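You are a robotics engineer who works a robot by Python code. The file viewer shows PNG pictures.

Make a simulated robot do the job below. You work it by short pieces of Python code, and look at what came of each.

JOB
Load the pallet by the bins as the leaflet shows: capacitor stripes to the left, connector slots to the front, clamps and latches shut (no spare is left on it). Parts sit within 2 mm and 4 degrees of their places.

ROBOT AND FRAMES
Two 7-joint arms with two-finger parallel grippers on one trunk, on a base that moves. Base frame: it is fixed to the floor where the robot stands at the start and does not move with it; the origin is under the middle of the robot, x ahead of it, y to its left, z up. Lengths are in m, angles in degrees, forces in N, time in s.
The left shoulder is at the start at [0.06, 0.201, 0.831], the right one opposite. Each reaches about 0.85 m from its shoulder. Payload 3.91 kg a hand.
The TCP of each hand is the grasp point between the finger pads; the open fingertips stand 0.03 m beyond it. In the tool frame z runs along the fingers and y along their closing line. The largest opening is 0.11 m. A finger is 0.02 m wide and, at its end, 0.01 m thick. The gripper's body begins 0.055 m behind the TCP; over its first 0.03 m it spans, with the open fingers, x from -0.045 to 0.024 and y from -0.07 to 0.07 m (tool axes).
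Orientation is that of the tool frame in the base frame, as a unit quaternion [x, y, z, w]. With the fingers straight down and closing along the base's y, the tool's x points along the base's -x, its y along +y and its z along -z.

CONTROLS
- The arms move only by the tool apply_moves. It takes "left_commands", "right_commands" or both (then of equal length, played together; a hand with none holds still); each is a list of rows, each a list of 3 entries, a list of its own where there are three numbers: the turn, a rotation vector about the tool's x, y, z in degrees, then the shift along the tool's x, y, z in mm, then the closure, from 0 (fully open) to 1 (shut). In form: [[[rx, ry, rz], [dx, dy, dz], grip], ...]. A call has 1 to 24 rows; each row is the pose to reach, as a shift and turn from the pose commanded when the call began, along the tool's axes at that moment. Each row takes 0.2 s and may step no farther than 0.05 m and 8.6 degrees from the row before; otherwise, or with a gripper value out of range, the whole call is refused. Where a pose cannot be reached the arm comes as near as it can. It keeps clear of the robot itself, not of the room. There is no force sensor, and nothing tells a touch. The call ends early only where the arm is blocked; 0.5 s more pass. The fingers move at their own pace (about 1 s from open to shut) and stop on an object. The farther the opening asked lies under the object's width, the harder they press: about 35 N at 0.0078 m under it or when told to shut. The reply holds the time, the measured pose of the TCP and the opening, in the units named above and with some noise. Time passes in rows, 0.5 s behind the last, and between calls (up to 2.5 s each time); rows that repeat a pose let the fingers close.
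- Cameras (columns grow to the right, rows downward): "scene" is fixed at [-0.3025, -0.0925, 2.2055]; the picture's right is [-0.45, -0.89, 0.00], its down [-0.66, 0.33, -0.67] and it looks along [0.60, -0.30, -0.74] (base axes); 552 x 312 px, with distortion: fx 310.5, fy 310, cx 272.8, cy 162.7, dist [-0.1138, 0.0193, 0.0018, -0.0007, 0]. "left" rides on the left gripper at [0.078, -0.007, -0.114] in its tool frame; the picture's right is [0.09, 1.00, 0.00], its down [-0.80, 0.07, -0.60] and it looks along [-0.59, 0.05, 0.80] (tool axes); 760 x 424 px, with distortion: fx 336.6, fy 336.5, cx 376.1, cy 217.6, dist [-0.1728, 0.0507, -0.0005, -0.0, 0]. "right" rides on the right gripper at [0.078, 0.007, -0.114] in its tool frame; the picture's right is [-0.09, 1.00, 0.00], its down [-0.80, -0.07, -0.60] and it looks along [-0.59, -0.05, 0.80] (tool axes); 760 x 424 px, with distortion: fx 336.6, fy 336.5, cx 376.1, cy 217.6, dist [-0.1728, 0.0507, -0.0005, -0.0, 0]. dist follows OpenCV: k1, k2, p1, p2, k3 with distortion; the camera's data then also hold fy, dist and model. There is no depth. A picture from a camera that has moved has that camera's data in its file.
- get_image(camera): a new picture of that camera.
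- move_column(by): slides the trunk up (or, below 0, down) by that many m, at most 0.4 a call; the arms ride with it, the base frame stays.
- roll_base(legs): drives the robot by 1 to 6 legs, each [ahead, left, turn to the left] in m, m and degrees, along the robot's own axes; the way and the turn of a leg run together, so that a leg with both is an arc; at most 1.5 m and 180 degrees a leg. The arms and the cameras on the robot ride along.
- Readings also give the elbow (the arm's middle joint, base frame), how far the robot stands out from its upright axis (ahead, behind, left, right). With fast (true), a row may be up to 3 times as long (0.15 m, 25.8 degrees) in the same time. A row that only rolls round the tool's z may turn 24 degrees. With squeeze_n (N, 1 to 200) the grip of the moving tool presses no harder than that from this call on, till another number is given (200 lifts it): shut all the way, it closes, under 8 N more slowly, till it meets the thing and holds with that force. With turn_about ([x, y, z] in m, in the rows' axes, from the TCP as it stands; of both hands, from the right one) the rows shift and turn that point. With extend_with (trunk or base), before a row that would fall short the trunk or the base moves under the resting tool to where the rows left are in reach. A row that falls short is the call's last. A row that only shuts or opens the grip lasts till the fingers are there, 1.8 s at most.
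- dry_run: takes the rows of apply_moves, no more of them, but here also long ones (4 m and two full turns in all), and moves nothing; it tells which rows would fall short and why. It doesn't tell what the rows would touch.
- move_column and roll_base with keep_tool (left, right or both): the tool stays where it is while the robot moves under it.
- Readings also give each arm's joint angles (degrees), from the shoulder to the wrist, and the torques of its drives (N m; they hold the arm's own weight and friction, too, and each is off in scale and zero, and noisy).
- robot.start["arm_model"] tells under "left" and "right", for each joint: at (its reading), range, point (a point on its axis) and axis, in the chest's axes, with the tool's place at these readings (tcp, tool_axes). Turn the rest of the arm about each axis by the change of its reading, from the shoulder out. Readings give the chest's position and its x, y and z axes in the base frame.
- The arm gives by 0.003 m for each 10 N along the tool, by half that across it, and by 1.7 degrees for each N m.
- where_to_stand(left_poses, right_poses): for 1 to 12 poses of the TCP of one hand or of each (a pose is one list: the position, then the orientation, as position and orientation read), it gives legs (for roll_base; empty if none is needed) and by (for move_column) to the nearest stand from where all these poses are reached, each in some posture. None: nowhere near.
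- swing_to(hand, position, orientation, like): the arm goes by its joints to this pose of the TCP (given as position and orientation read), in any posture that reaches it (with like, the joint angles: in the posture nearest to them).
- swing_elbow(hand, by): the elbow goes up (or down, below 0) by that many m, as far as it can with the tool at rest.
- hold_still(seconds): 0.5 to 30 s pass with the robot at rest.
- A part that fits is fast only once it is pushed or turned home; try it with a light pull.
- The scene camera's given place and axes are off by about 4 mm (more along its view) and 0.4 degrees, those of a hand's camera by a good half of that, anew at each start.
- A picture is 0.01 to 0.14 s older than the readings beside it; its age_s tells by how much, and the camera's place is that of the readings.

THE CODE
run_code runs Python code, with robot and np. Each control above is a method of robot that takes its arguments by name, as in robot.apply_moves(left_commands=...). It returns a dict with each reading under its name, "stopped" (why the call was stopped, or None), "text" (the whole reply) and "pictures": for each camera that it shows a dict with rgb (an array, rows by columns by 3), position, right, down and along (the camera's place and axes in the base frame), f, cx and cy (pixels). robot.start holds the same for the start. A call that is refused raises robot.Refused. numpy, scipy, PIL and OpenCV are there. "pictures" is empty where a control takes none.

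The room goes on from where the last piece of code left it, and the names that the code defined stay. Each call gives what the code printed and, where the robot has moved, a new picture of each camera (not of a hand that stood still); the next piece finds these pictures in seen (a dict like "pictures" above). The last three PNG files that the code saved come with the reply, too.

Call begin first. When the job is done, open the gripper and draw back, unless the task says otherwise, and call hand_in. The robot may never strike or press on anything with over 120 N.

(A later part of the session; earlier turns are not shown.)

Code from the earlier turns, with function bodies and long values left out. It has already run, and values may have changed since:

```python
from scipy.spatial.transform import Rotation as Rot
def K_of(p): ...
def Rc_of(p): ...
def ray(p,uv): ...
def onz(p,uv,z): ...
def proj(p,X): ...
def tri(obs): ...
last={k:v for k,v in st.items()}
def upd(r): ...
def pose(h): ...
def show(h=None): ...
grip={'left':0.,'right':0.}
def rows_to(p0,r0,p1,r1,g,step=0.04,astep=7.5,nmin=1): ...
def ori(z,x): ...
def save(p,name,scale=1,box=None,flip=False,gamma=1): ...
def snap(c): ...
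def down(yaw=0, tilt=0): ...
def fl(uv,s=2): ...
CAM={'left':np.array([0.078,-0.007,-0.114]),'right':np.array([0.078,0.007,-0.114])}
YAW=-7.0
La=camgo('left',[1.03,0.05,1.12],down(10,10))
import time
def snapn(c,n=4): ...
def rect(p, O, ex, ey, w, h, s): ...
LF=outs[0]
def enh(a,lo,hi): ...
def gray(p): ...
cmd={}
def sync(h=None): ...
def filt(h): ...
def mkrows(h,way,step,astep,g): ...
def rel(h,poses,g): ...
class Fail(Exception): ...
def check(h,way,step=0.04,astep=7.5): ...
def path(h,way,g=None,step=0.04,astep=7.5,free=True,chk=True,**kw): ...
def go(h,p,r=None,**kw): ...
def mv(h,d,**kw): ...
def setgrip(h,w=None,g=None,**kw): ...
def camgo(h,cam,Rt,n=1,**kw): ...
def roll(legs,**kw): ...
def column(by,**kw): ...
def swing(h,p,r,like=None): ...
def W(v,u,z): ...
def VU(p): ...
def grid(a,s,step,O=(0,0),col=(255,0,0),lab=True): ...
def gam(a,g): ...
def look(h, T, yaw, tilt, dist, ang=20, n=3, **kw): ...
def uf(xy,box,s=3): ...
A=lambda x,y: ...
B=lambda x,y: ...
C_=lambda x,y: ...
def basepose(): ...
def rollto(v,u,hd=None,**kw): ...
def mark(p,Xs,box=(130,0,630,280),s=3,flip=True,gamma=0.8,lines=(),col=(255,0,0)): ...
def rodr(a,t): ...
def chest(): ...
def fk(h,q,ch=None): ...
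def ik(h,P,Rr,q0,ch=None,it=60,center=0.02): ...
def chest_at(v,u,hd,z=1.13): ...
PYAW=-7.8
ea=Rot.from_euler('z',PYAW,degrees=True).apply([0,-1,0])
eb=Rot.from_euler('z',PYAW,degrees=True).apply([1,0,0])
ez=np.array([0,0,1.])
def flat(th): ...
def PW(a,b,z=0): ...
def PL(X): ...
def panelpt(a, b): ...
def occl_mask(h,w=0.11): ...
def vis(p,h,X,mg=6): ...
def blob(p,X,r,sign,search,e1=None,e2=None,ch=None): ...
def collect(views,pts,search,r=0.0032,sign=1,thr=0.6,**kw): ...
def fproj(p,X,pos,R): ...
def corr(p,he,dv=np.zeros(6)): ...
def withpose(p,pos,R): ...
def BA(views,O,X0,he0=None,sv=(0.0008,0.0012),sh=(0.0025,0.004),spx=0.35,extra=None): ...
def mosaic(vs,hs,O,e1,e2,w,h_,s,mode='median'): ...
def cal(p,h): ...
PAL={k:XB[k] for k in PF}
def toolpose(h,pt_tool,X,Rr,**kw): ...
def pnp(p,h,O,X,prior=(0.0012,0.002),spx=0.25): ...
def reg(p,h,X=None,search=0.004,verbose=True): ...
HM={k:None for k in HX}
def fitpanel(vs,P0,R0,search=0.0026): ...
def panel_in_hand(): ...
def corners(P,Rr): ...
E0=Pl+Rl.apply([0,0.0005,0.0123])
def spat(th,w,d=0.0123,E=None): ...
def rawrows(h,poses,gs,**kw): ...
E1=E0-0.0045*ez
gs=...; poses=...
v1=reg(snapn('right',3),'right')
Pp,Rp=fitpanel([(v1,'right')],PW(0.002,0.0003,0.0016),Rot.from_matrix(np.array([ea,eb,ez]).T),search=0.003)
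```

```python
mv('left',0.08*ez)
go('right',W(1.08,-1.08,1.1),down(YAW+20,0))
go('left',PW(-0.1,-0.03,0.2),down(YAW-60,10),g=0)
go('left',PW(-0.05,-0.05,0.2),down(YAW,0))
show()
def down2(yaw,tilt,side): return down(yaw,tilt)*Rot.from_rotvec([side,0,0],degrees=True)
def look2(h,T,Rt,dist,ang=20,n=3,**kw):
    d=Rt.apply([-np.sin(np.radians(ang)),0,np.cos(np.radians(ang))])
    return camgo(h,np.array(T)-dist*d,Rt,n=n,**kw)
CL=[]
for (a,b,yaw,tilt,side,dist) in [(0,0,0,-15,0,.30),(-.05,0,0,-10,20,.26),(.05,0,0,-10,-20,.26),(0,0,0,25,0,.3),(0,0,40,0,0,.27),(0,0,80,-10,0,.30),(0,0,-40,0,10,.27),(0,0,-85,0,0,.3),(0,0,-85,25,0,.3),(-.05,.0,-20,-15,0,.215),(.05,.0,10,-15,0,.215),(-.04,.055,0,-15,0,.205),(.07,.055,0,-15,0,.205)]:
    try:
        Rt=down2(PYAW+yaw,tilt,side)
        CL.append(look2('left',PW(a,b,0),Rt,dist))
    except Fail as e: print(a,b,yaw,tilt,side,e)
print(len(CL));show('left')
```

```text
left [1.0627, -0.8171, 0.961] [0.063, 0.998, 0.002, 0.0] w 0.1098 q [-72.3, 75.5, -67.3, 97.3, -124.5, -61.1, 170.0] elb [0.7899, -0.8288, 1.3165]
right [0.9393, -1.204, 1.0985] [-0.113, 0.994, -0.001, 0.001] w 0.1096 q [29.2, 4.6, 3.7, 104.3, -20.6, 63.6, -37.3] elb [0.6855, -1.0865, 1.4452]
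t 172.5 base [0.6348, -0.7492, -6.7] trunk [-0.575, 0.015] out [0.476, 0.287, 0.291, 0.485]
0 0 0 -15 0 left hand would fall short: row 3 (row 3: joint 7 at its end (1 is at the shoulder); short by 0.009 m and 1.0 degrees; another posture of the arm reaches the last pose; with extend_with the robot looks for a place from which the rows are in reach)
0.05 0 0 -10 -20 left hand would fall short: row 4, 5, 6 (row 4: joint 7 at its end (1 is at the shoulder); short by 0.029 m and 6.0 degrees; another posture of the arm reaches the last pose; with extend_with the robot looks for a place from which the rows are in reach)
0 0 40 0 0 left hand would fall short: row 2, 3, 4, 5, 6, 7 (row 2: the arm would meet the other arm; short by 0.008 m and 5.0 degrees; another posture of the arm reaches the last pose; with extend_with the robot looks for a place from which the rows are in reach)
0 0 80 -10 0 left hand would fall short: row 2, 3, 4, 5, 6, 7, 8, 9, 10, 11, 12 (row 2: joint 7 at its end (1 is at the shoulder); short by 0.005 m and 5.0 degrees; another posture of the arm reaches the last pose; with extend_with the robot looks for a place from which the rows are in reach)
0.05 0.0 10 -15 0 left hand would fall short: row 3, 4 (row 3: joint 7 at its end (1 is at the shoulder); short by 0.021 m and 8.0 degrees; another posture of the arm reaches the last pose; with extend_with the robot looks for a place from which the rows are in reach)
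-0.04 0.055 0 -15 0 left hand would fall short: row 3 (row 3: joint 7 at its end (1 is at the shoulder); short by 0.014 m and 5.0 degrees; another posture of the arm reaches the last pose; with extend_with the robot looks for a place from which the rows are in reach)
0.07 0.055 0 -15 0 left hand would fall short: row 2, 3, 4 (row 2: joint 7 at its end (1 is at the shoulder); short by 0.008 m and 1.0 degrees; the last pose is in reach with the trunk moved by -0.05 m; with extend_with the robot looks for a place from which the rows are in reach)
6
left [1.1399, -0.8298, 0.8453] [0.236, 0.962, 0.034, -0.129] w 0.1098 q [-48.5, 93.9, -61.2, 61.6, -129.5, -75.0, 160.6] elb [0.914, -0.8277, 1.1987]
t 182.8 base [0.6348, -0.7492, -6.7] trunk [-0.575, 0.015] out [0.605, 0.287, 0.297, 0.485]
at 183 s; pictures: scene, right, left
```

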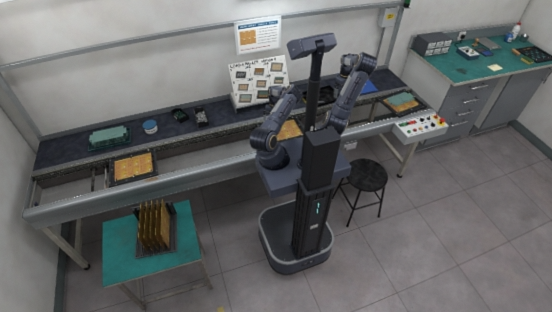

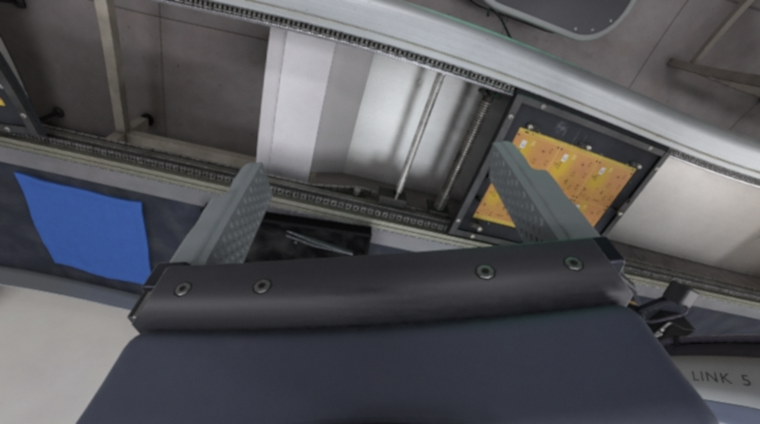

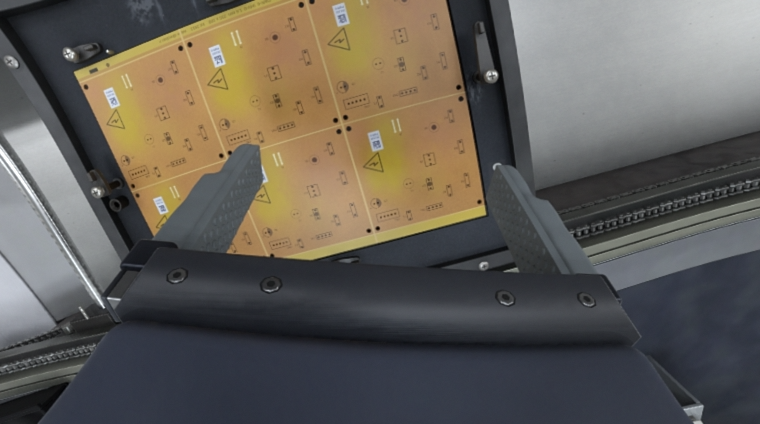

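```python
QN={'left':[-7.6,19.4,-1.4,90,-19.5,70,5.5],'right':[-10,10,2,100,-20,70,20]}
go('left',W(1.15,-0.55,1.1),down(YAW-20,0))
r=swing('left',W(1.15,-0.5,1.1),down(PYAW,0),like=QN['left']);show('left')
go('left',PW(-0.05,-0.05,0.2),down(PYAW,0))
for (a,b,yaw,tilt,side,dist) in [(0,0,0,-15,0,.30),(.05,0,0,-10,-20,.26),(0,0,40,0,0,.27),(0,0,80,-10,0,.30),(.05,.0,10,-15,0,.215),(-.04,.055,0,-15,0,.205),(.07,.055,0,-15,0,.205)]:
    try:
        Rt=down2(PYAW+yaw,tilt,side)
        CL.append(look2('left',PW(a,b,0),Rt,dist))
    except Fail as e: print(a,b,yaw,tilt,side,e)
print(len(CL));show('left')
```

```text
left [1.0807, -0.6362, 1.0994] [0.067, 0.998, 0.0, 0.001] w 0.1098 q [-23.9, 19.8, -11.5, 102.9, -17.6, 63.2, 20.5] elb [0.8303, -0.5029, 1.4459]
t 189.9 base [0.6348, -0.7492, -6.7] trunk [-0.575, 0.015] out [0.476, 0.287, 0.331, 0.485]
0.07 0.055 0 -15 0 left hand would fall short: row 3 (row 3: joint 4 at its end (1 is at the shoulder); short by 0.005 m and 0.0 degrees; the last pose is in reach with the trunk moved by -0.05 m; with extend_with the robot looks for a place from which the rows are in reach)
12
left [1.1928, -0.837, 0.8335] [0.069, 0.989, 0.009, -0.131] w 0.1098 q [-18.9, 85.6, -3.1, 43.0, -11.2, 72.7, 24.9] elb [1.0266, -0.6862, 1.1892]
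t 200.9 base [0.6348, -0.7493, -6.7] trunk [-0.575, 0.015] out [0.673, 0.287, 0.29, 0.485]
at 201 s; pictures: scene, left
```

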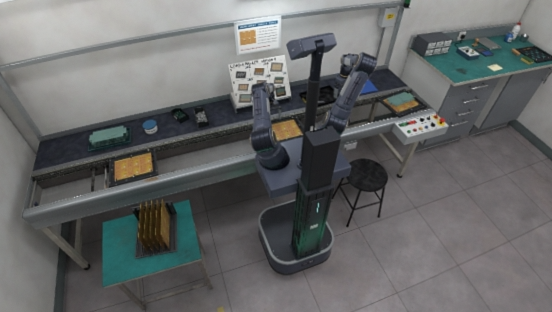

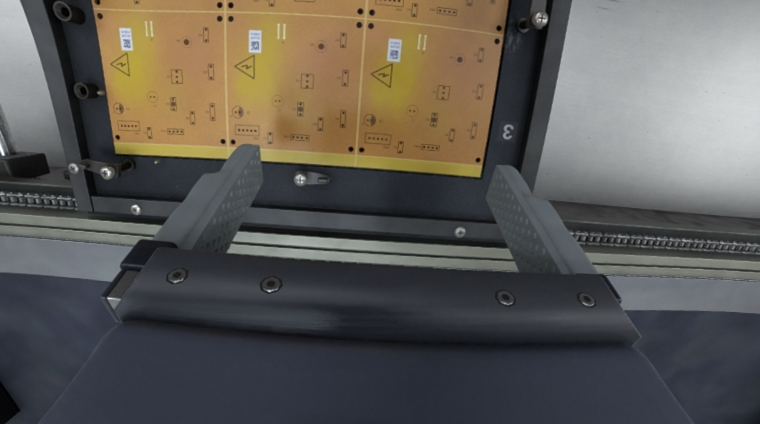

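```python
go('left',PW(-0.1,0,0.2),down(PYAW,0));go('left',W(1.1,-0.3,1.08),down(PYAW-10,0))
CR=[]
go('right',PW(0.08,-0.05,0.22),down(PYAW,0))
for (a,b,yaw,tilt,side,dist) in [(0,0,0,-15,0,.30),(-.03,0,0,-10,20,.26),(.05,0,0,-10,-20,.26),(0,0,0,25,0,.3),(0,0,-40,0,10,.27),(0,0,-80,-5,0,.3),(0,0,40,0,0,.27),(0,0,85,-10,0,.30),(0,0,85,25,0,.3),(.05,.0,10,-15,0,.215),(-.03,.0,-10,-10,0,.215)]:
    try: CR.append(look2('right',PW(a,b,0),down2(PYAW+yaw,tilt,side),dist))
    except Fail as e: print(a,b,yaw,tilt,side,e)
go('right',PW(0.1,-0.05,0.25),down(PYAW,0))
HX={k:Pp+Rp.apply(v) for k,v in HM.items()}
views=[(p,'left') for p in CL]+[(p,'right') for p in CR]
cv=[(cal(p,h),h) for p,h in views]
O=collect(cv,PAL,0.004,thr=0.75)+collect(cv,HX,0.003,r=0.0017,sign=-1,ch=0,thr=0.75)
t0=time.time();he,dv,XB,VB=BA(views,O,{**PAL,**HX},spx=0.2);print(time.time()-t0)
print(np.round(dv*1e3,1))
for k in XB: print(k,np.round(PL(XB[k])*1e3,2))
```

```text
rms px 0.08745167384571073 n 560
he L [-1.56 -0.69  1.92 -2.28  4.27 -1.25] sd [0.34 0.54 1.04 0.66 0.86 0.99]
he R [-0.78  1.14 -2.58 -2.65  1.87  4.69] sd [0.35 0.56 1.07 0.67 0.9  0.98]
12.345787763595581
[[ 0.5 -0.2 -0.1  0.8  0.1  2. ]
 [-0.7  0.4  0.6  0.5  0.2 -1. ]
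 [ 0.3  0.1  0.3  0.1 -0.2  0.1]
 [ 0.8  0.4 -1.4  0.6 -0.4 -0. ]
 [-1.2 -0.4 -0.1 -0.5  0.4  0.2]
 [ 0.1 -1.1 -1.4 -0.1 -0.2 -0.8]
 [ 0.1 -0.3  0.1  0.2  0.2  0.9]
 [ 0.2  0.   0.7  0.2  0.3 -0.7]
 [-0.6 -0.2 -0.1 -0.2 -0.1 -1.1]
 [-0.6 -0.5  0.3  0.4  0.6  1.5]
 [-0.6  0.2 -0.2 -1.  -0.4 -0.4]
 [ 0.8 -0.2  0.9 -0.3  0.6 -0.2]
 [ 0.5  0.9  0.1 -0.  -0.6  0.2]
 [ 0.7 -0.3  0.3  0.2  0.3 -1.3]
 [-0.8  0.6 -0.9 -0.3  0.6  0.1]
 [ 0.1 -0.1  0.3 -0.3  0.5  0.6]
 [-0.7  0.  -0.4  0.1 -0.2  0.6]
 [-0.3  0.3  0.8 -0.7 -0.1  0.6]
 [ 0.7  0.8  0.1  1.2  0.1 -1.6]
 [-0.5 -0.3  0.4 -0.2 -0.5  0.3]
 [ 0.6 -0.1 -1.  -1.  -0.1 -0.5]
 [ 0.9 -0.4  0.4 -1.  -0.6  0.3]
 [-0.3  0.4  0.4  1.  -0.8  0.5]]
cB [-4.08 91.99  8.69]
cFL [-107.65  -91.13    8.67]
cFM [  2.44 -90.76   8.83]
cFR [111.42 -90.34   8.68]
h00 [-110.88   73.16    0.22]
h01 [-110.68    3.21    0.2 ]
h02 [-110.67   -3.99    0.21]
h03 [-110.47  -73.78    0.15]
h10 [-39.    73.28   0.37]
h11 [-38.81   3.47   0.3 ]
h12 [-38.77  -3.68   0.29]
h13 [-38.53 -73.52   0.23]
h20 [-32.56  73.32   0.31]
h21 [-32.35   3.5    0.27]
h22 [-32.35  -3.67   0.27]
h23 [-32.17 -73.48   0.27]
h30 [39.3  73.56  0.31]
h31 [39.53  3.73  0.29]
h32 [39.57 -3.46  0.28]
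h33 [ 39.8  -73.22   0.22]
h40 [45.77 73.57  0.36]
h41 [46.    3.77  0.28]
h42 [46.02 -3.46  0.27]
h43 [ 46.22 -73.2    0.19]
h50 [117.5   73.84   0.32]
h51 [117.76   3.98   0.27]
h52 [117.8   -3.21   0.27]
h53 [117.99 -72.92   0.26]
lB [110.84  90.75  23.4 ]
lL [-123.89   -7.35   23.48]
lR [126.38  -8.52  23.39]
sBL [-105.3   118.43    7.79]
sBR [106.69 118.76   7.96]
sLB [-142.5   92.3    9.3]
sLF [-142.23  -98.52    8.79]
sRB [145.8   92.96   9.61]
sRF [146.57 -95.53   9.02]
at 230 s; pictures: scene, right, left
```

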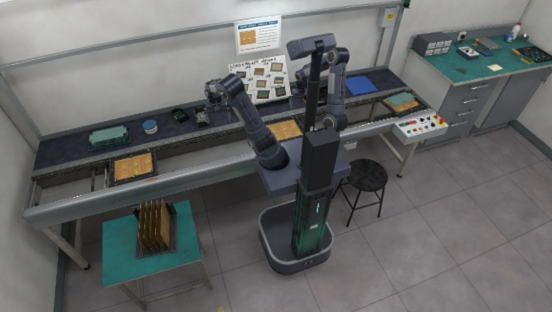

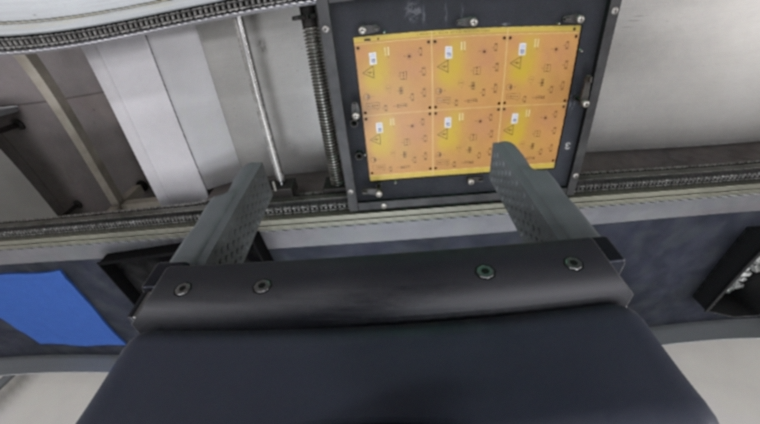

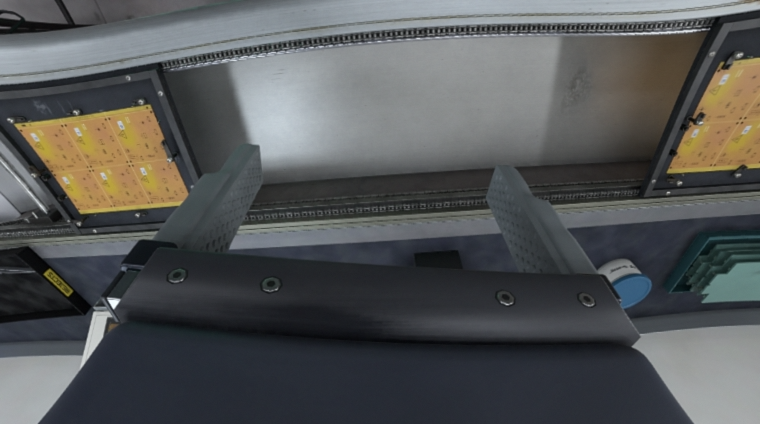

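```python
HE={'left':he['left'].copy(),'right':he['right'].copy()}
# new pallet frame: origin at the panel's centre on its top face
Hs=np.array([XB[k] for k in HX]);c0=Hs.mean(0)
da=np.mean([XB[f'h5{j}']-XB[f'h0{j}'] for j in range(4)],0);da[2]=0;ea=da/np.linalg.norm(da);eb=np.cross(ez,ea);PYAW=np.degrees(np.arctan2(eb[1],eb[0]));PC=c0.copy();print(PC,PYAW)
PAL={k:XB[k] for k in PAL if k in XB};HX={k:XB[k] for k in HX}
nL=len(CL);VL=VB[:nL]
m=mosaic(VL,['left']*nL,PC,ea,-eb,1500,1150,0.0002,'median');save(grid(m,0.0002,0.01),'a.png')
# stack all six boards from the nearest views
acc=[]
for i in(-1,0,1):
    for j in(0,1):
        O_=PW(0.0295+0.0783*i,0.0615-0.077*j,0)
        vs=[p for p in VL if vis(p,'left',O_,15) and np.linalg.norm(p['position']-O_)<0.235]
        acc+=[rect(p,O_,ea,-eb,900,900,0.00004).astype(np.float32) for p in vs]
print(len(acc));m=np.mean(acc,0);save(grid(enh(m,40,190),0.00004,0.002,(0.0295,-0.0615)),'b.png')
```

```text
[ 1.1048 -0.8764  0.7608] -7.606102195255717
9
at 230 s; pictures: a.png, b.png
```

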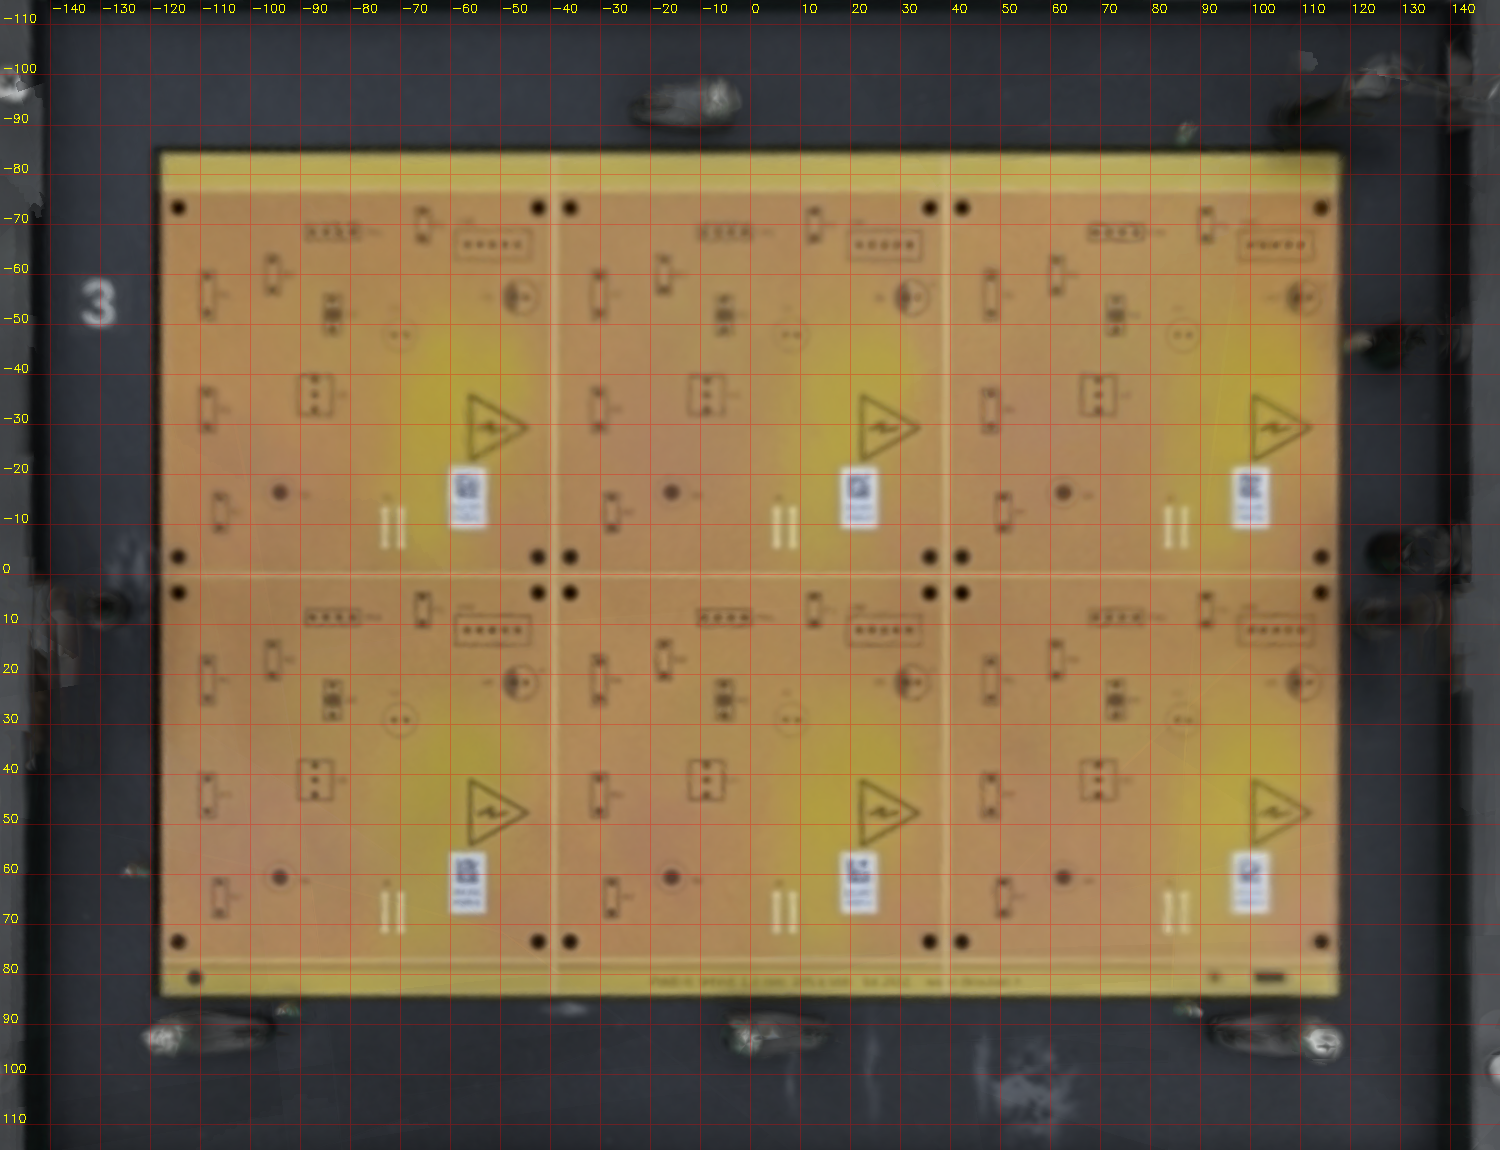

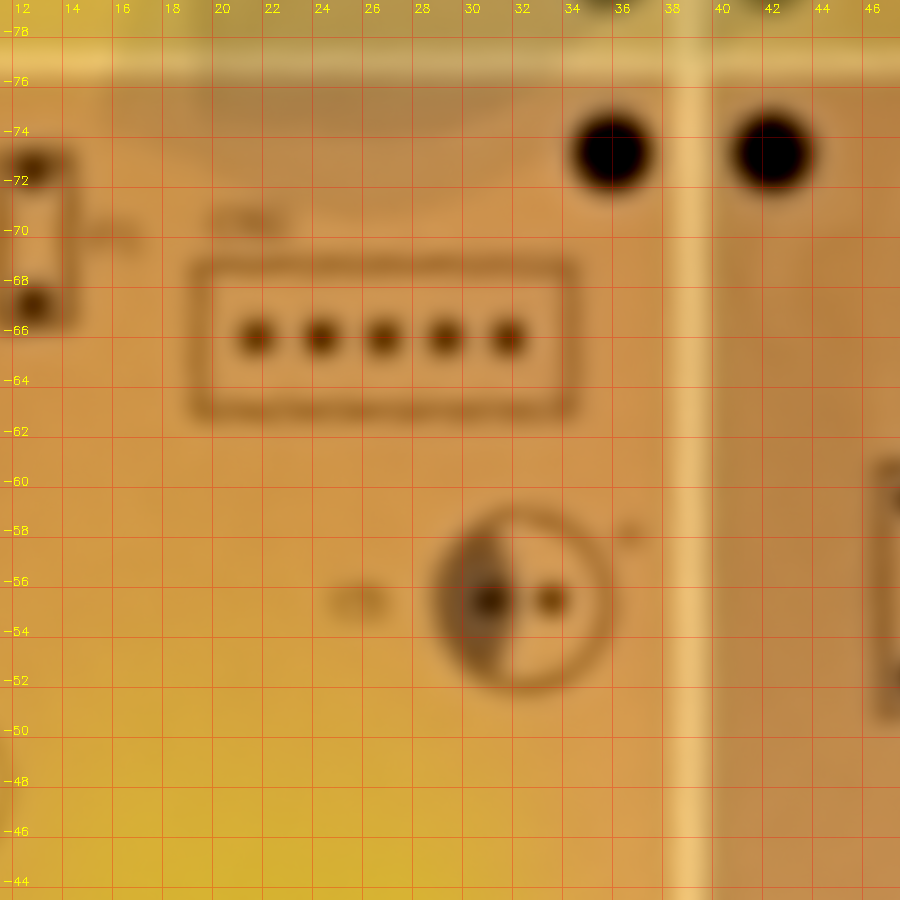

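```python
LOG={'left':[],'right':[]}
def snap(c):
    r=robot.get_image(camera=c); p=r['pictures'][c]
    if c in LOG:
        P,Rr=pose(c); key=tuple(p['position'])
        if not LOG[c] or np.linalg.norm(np.array(LOG[c][-1][0])-key)>0.002: LOG[c].append((key,Rr.inv().apply(p['position']-P),Rot.from_matrix(Rr.as_matrix().T@Rc_of(p))))
    return p
REF={**PAL}
def reg(p,h,search=0.003,verbose=True,pal=True):
    q=cal(p,h)
    for it in range(2):
        O=(collect([(q,h)],REF,search+0.001,thr=0.75) if pal else [])+collect([(q,h)],HX,search if it==0 else 0.0012,r=0.0017,sign=-1,ch=0,thr=0.78)
        if not O: print('reg: nothing');return q
        q,x,e=pnp(p,h,O,{**REF,**HX},spx=0.15)
    if verbose: print('reg',len(O),np.round(x,1),round(e,2))
    return q
for k in PAL: print(k,np.round(PL(PAL[k])*1e3,1))
go('right',W(1.08,-1.08,1.1),down(YAW+20,0))
go('left',PW(-0.1,-0.05,0.2),down(PYAW,20))
s1=reg(look('left',PW(0,-0.092,0.004),PYAW,42,0.20,ang=22),'left')
save(mark(s1,[],box=(280,90,480,200),s=7,gamma=0.55),'a.png')
La_=cal(La,'left')
Q2=W(1.222,0.118,0.7608)
save(grid(gam(rect(La_,Q2+0.006*ez,ea,-eb,1400,1100,0.0002),0.55),0.0002,0.01),'b.png')
```

```text
sLF [-146.1  -98.1    8.5]
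sLB [-145.8   92.8    9. ]
sRF [142.7 -96.1   8.7]
sRB [142.5  92.4   9.3]
sBL [-108.5  118.8    7.5]
sBR [103.5 118.4   7.7]
cFL [-111.5  -90.8    8.4]
cFM [ -1.5 -90.8   8.6]
cFR [107.5 -90.7   8.4]
cB [-7.4 92.   8.4]
lL [-127.5   -6.9   23.2]
lR [122.8  -9.   23.1]
lB [107.6  90.4  23.1]
Traceback (most recent call last):
  File "code22", line 8, in look
    return camgo(h,np.array(T)-dist*d,Rt,n=n,**kw)
  File "code20", line 49, in camgo
    go(h,np.array(cam)-Rt.apply(CAM[h]),Rt,**kw); return snapn(h,n)
    ~~^^^^^^^^^^^^^^^^^^^^^^^^^^^^^^^^^^^^^^^^^^
  File "code20", line 42, in go
    def go(h,p,r=None,**kw): return path(h,[(p,r)],**kw)
                                    ~~~~^^^^^^^^^^^^^^^^
  File "code20", line 29, in path
    if 'every row' not in t: raise Fail(t)
                             ^^^^^^^^^^^^^
Fail: left hand would fall short: row 5 (row 5: the arm would meet the robot's body; short by 0.018 m and 2.0 degrees; the last pose is in reach with the trunk moved by -0.15 m; with extend_with the robot looks for a place from which the rows are in reach)
at 235 s; pictures: scene, right, left
```

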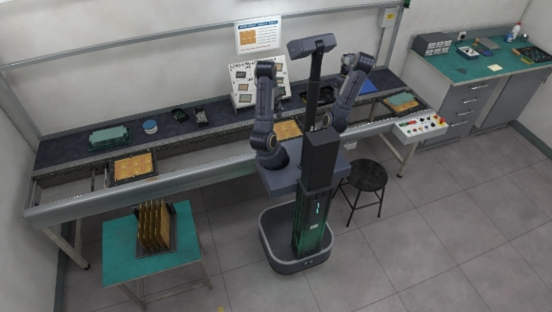

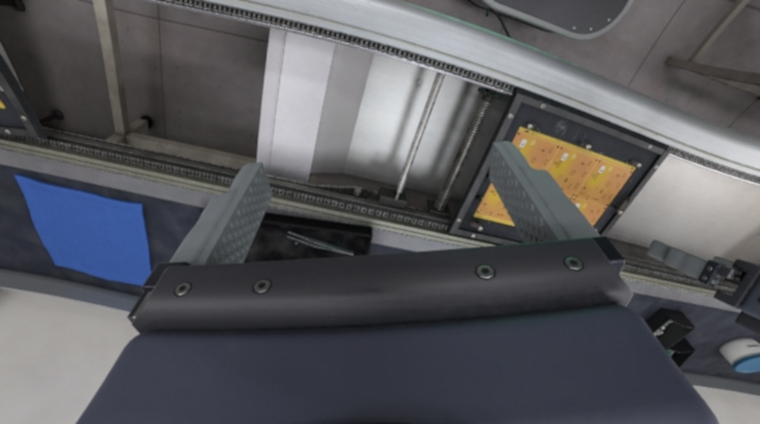

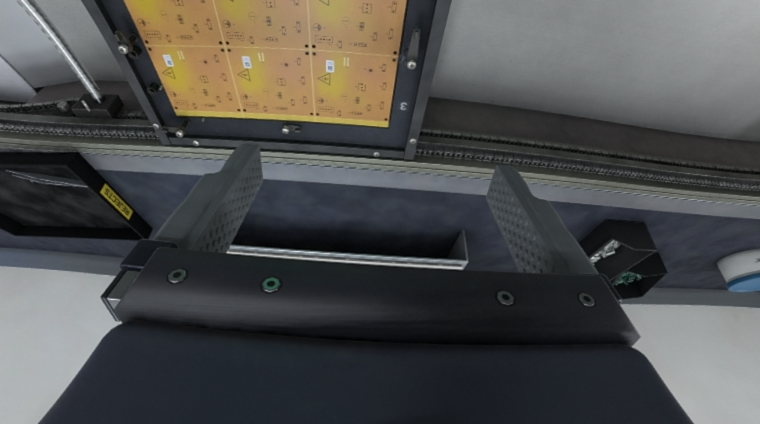

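```python
s1=reg(look('left',PW(-0.012,0.092,0.004),PYAW,35,0.19,ang=22),'left')
save(mark(s1,[],box=(280,90,480,200),s=7,gamma=0.55),'a.png')
La_=cal(La,'left')
Q2=W(1.222,0.118,0.7608)
save(grid(gam(rect(La_,Q2+0.005*ez,ea,-eb,1400,1100,0.0002),0.55),0.0002,0.01),'b.png')
a1=grid(gam(rect(s1,PW(-0.014,0.092,0.004),ea,-ez,700,400,0.00005),0.55),0.00005,0.002,(-0.014,-0.004))
ims=[a1]+[grid(gam(rect(p,PW(0.005,-0.091,0.004),ea,-eb,700,400,0.00005),0.55),0.00005,0.002,(0.005,0.091)) for p in (VL[6],VL[5],VL[9])]
save(np.vstack([np.hstack(ims[:2]),np.hstack(ims[2:])]),'c.png')
```

```text
reg 10 [ 0.8 -0.  -0.5  1.3 -0.7 -0.1] 0.14
at 236 s; pictures: scene, left, a.png, b.png, c.png
```

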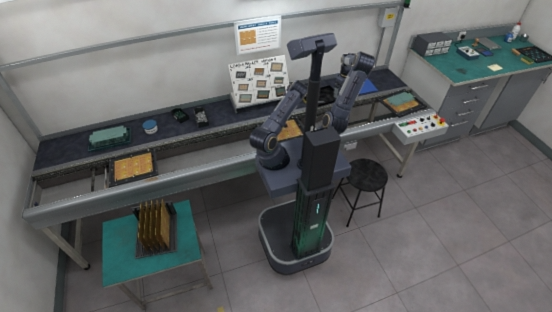

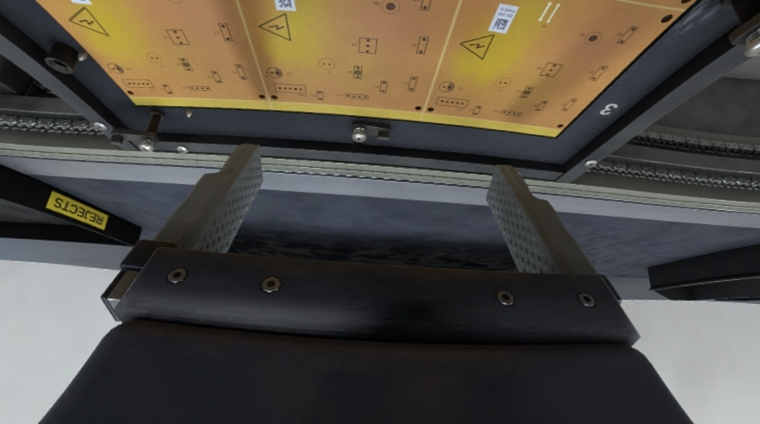

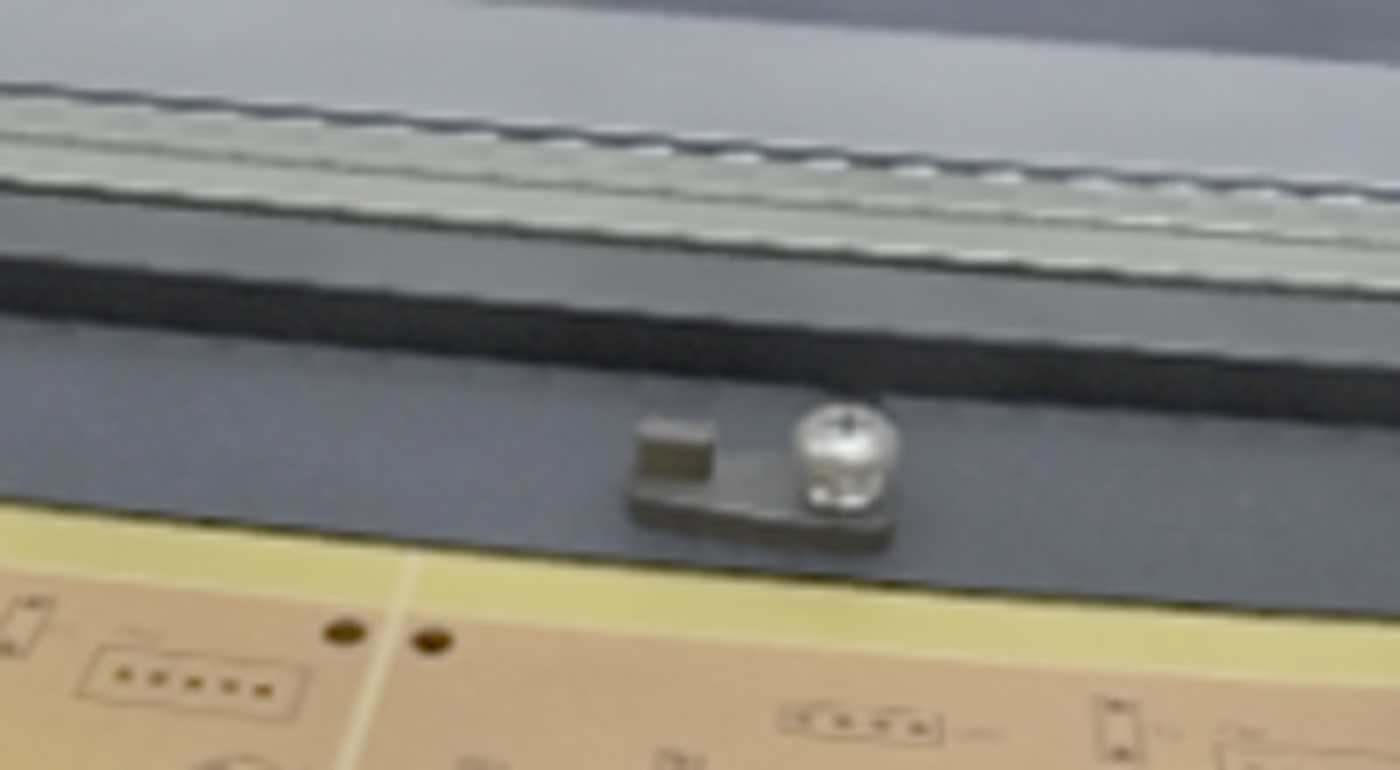

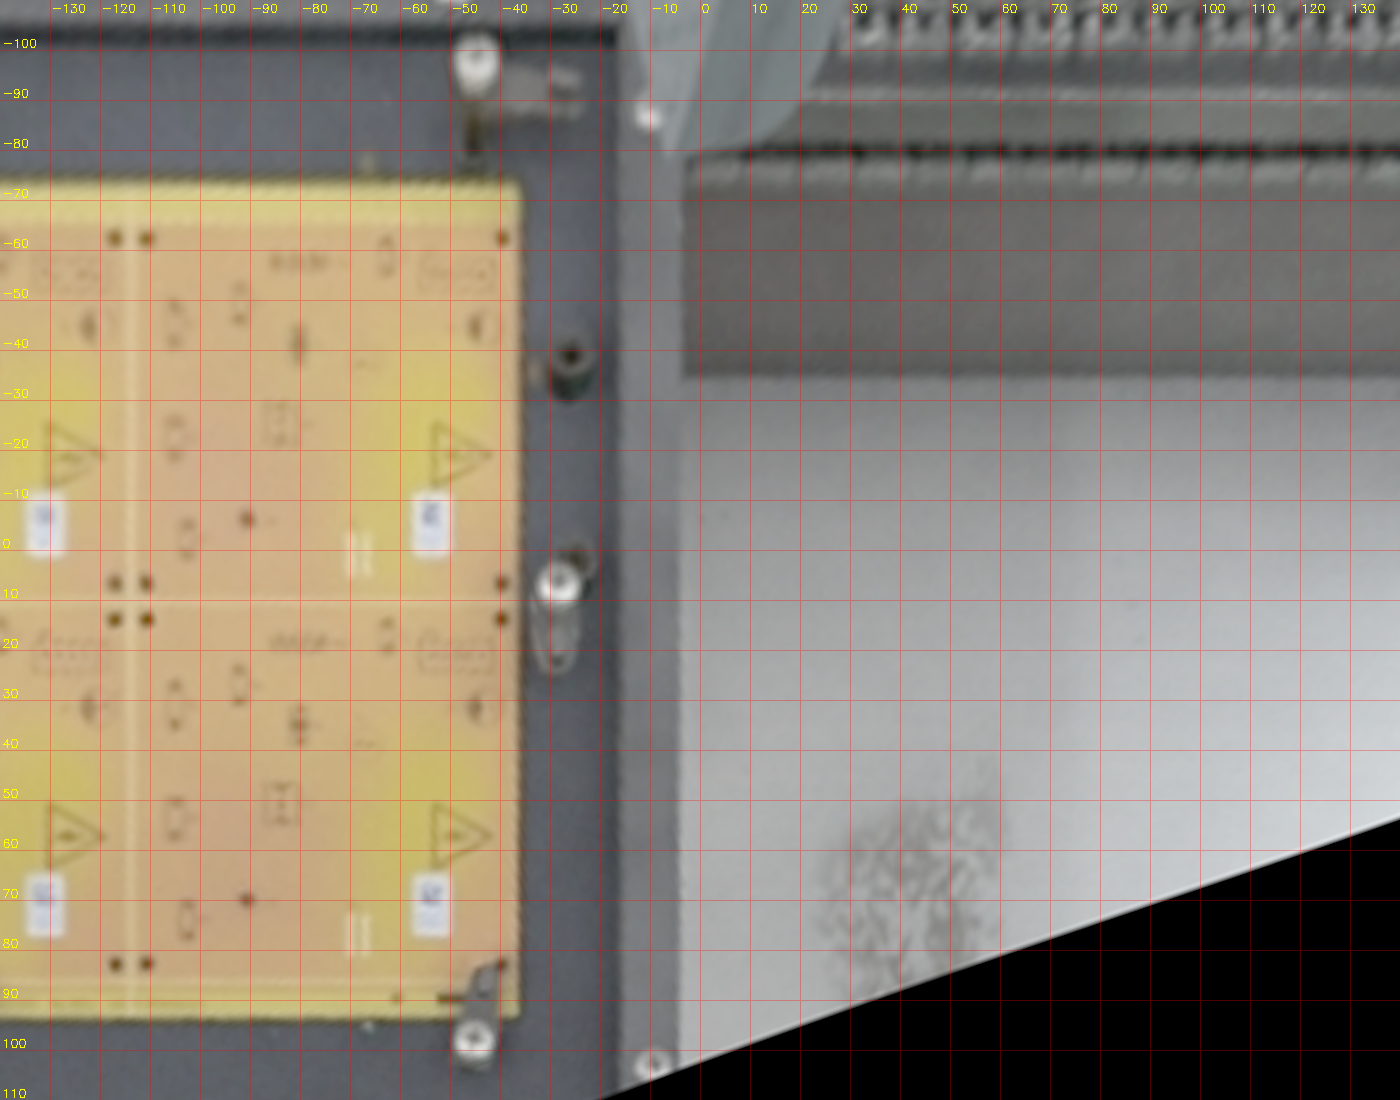

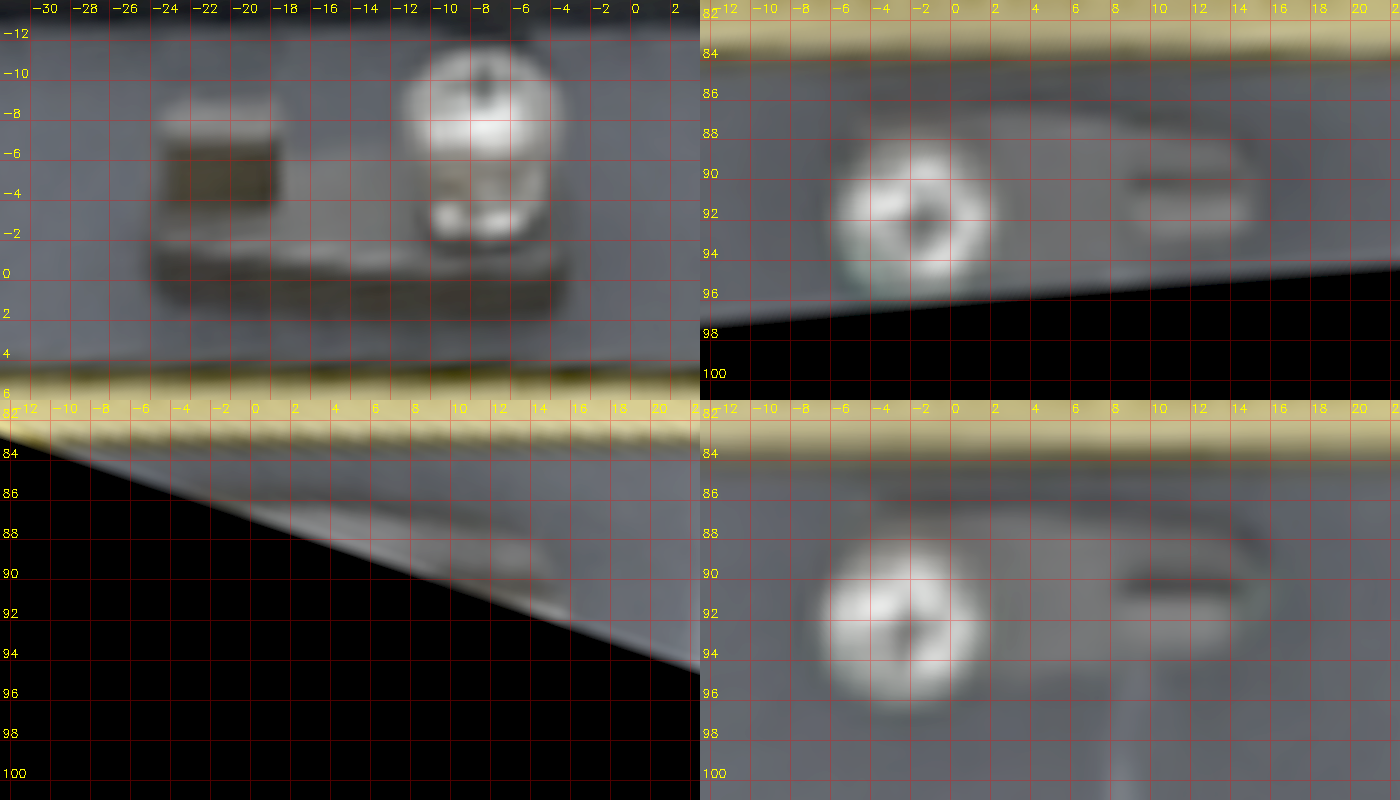

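```python
Q2=W(1.222,0.118,0.7608)-0.1535*ea-0.0105*eb
ims=[]
for k in('cFL','cFM','cFR','cB'):
    c=PL(PAL[k]);ims.append(grid(gam(rect(La_,Q2+c[0]*ea+c[1]*eb+0.0045*ez,ea,-eb,360,400,0.000125),0.55),0.000125,0.005))
save(np.hstack(ims),'a.png')
src=np.float32([(211,196),(97,194),(103,90),(214,93)])
save(LF,'b.png',10,box=(92,85,222,200),flip=True,gamma=0.8)
```

```text
at 236 s; pictures: a.png, b.png
```

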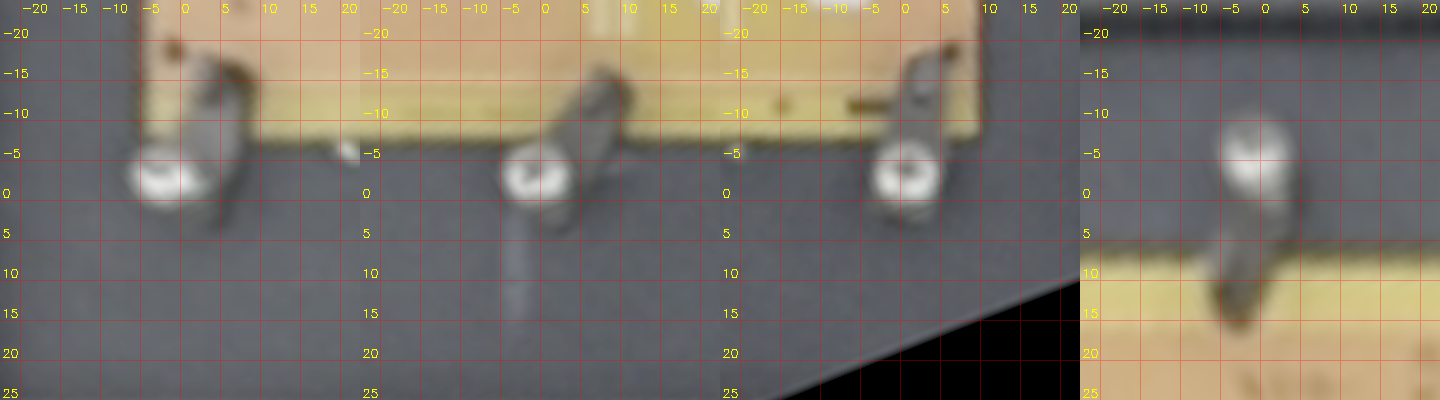

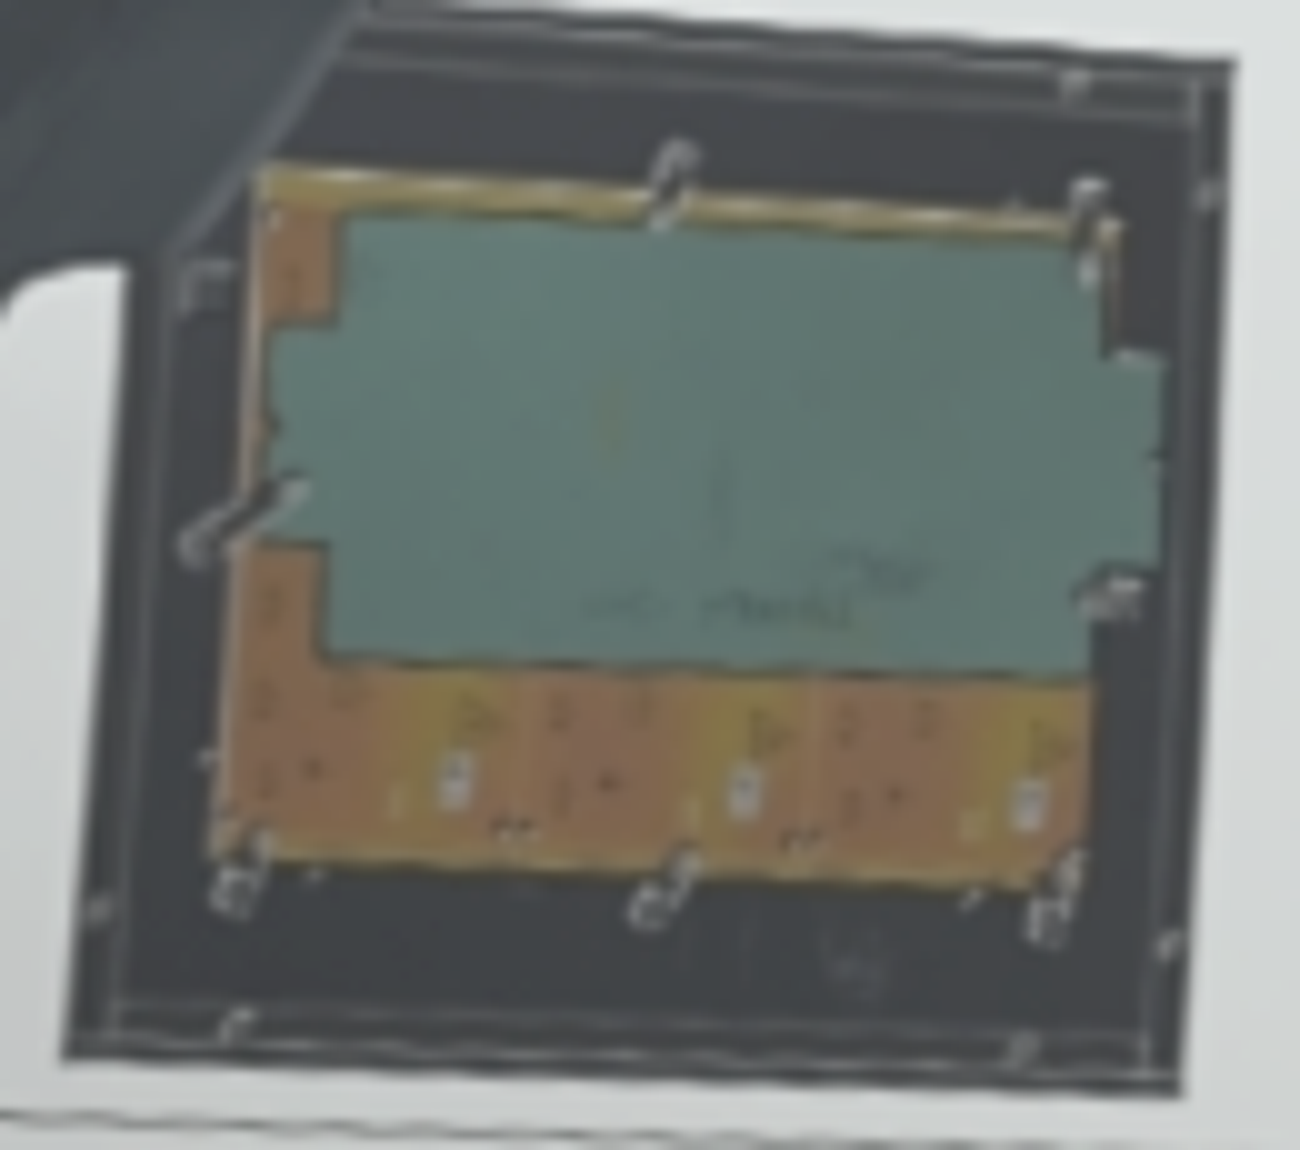

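```python
NOM={}
for h,sg in(('left',1),('right',-1)):
    al=np.array([-0.594,0.0533*sg,0.803]);al/=np.linalg.norm(al);rt=np.array([0.0894*sg,0.996,0]);rt-=al*(rt@al);rt/=np.linalg.norm(rt)
    NOM[h]=[CAM[h].copy(),np.array([rt,np.cross(al,rt),al]).T]
# wiggle both hands in free air, against the white wall, to average the nominal mounts
go('left',W(1.2,-0.5,1.1),down(PYAW,45));go('right',W(1.2,-1.1,1.15),down(PYAW-10,45))
rng=np.random.default_rng(0);LOG={'left':[],'right':[]};prev=np.zeros(6)
for i in range(41):
    x=np.r_[rng.uniform(-2,2,3),rng.uniform(-8,8,3)]
    b={h:cmd[h] for h in cmd} if i==0 else b
    tg={h:(b[h][0]+x[3:]*1e-3,b[h][1]*Rot.from_rotvec(x[:3],degrees=True)) for h in cmd}
    upd(robot.apply_moves(left_commands=rel('left',[tg['left']],0),right_commands=rel('right',[tg['right']],0)));cmd.update(tg);upd(robot.hold_still(seconds=0.5))
    for h in cmd: filt(h);snap(h)
for h in LOG:
    t=np.array([l[1] for l in LOG[h]]);Rs=Rot.concatenate([l[2] for l in LOG[h]]);Rm=Rs.mean()
    print(h,len(t),t.mean(0)*1e3,t.std(0)*1e3,(Rot.from_matrix(NOM[h][1]).inv()*Rm).as_rotvec(degrees=True),(Rm.inv()*Rs).as_rotvec(degrees=True).std(0));print(Rm.as_matrix().T)
    NOM[h]=[t.mean(0),Rm.as_matrix()]
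```

```text
left 41 [  77.3572   -6.4904 -113.7869] [0.8587 0.8445 0.8556] [ 0.109  -0.0296  0.0705] [0.0606 0.0868 0.0643]
[[ 0.0881  0.9961 -0.0003]
 [-0.8008  0.0706 -0.5947]
 [-0.5924  0.0526  0.8039]]
right 41 [  77.2116    7.4548 -113.159 ] [0.7631 0.8951 0.8633] [ 0.1223  0.0332 -0.0577] [0.0838 0.0903 0.0641]
[[-0.0882  0.9961  0.0001]
 [-0.8009 -0.0709 -0.5945]
 [-0.5922 -0.0526  0.8041]]
at 296 s; pictures: scene, right, left
```

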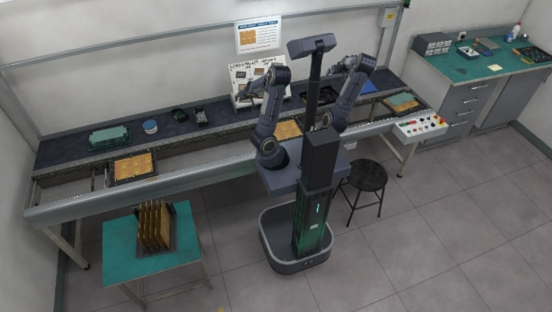

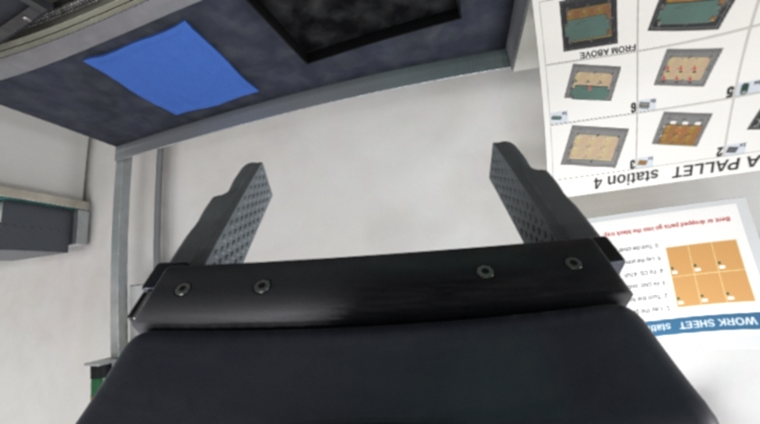

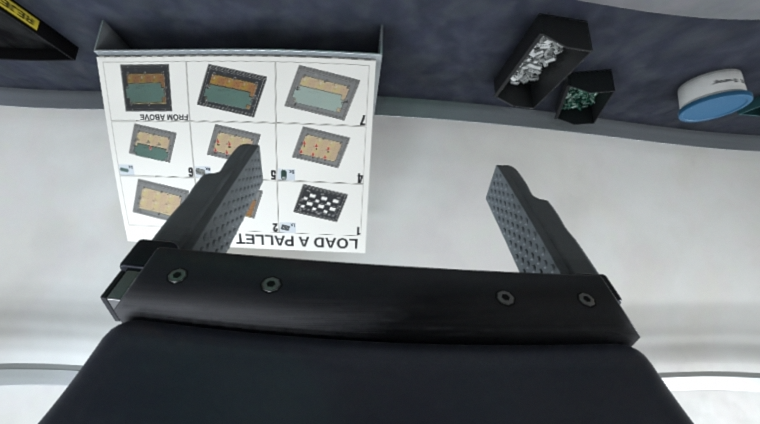

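```python
for h,sg in(('left',1),('right',-1)): NOM[h][0]=np.array([0.0775,-0.0069*sg,-0.1135])
def camtool(h):
    t,Rm=NOM[h];return t+Rm@HE[h][:3],Rm@Rot.from_rotvec(HE[h][3:]).as_matrix()
def intool(p,h): return withpose(p,*camtool(h))
def toolfrom(p,h):
    t,Rm=camtool(h);Rt=Rc_of(p)@Rm.T;return p['position']-Rt@t,Rot.from_matrix(Rt)
def fingerlines(w):
    L=[]
    for s in(1,-1):
        y=s*w/2;L+=[[(.01,y,-.02),(.01,y,.03),(-.01,y,.03),(-.01,y,-.02)],[(.01,y,.03),(.01,y+s*.01,.03),(.01,y+s*.01,.005),(.01,y+s*.014,.005)]]
    return L
go('left',W(1.2,-0.3,1.1),down(PYAW,47));go('right',W(1.2,-1.2,1.15),down(PYAW-10,45))
FI={'left':[],'right':[]}
for w in(0.11,0.06,0.02,0.006):
    for h in FI:
        setgrip(h,w=w);FI[h].append((last[h+'_width'],snapn(h,4)))
print({h:[f[0] for f in FI[h]] for h in FI})
def tiles(h):
    T=[]
    for w,p in FI[h]:
        q=intool(p,h)
        for s in((1,-1) if w>0.03 else (0,)):
            c=proj(q,[0,s*w/2,0.024])[0].astype(int);hw=25 if s else 45
            T.append(mark(q,[],box=(c[0]-hw,c[1]-30,c[0]+hw,c[1]+25),s=8,lines=fingerlines(w),gamma=0.6))
    return np.vstack([np.hstack(T[:4]),np.pad(np.hstack(T[4:]),((0,0),(0,160),(0,0)))])
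save(tiles('left'),'a.png');save(tiles('right'),'b.png')
```

```text
{'left': [0.1098, 0.0601, 0.0202, 0.0065], 'right': [0.1096, 0.0599, 0.0202, 0.0061]}
at 305 s; pictures: scene, right, left, a.png, b.png
```

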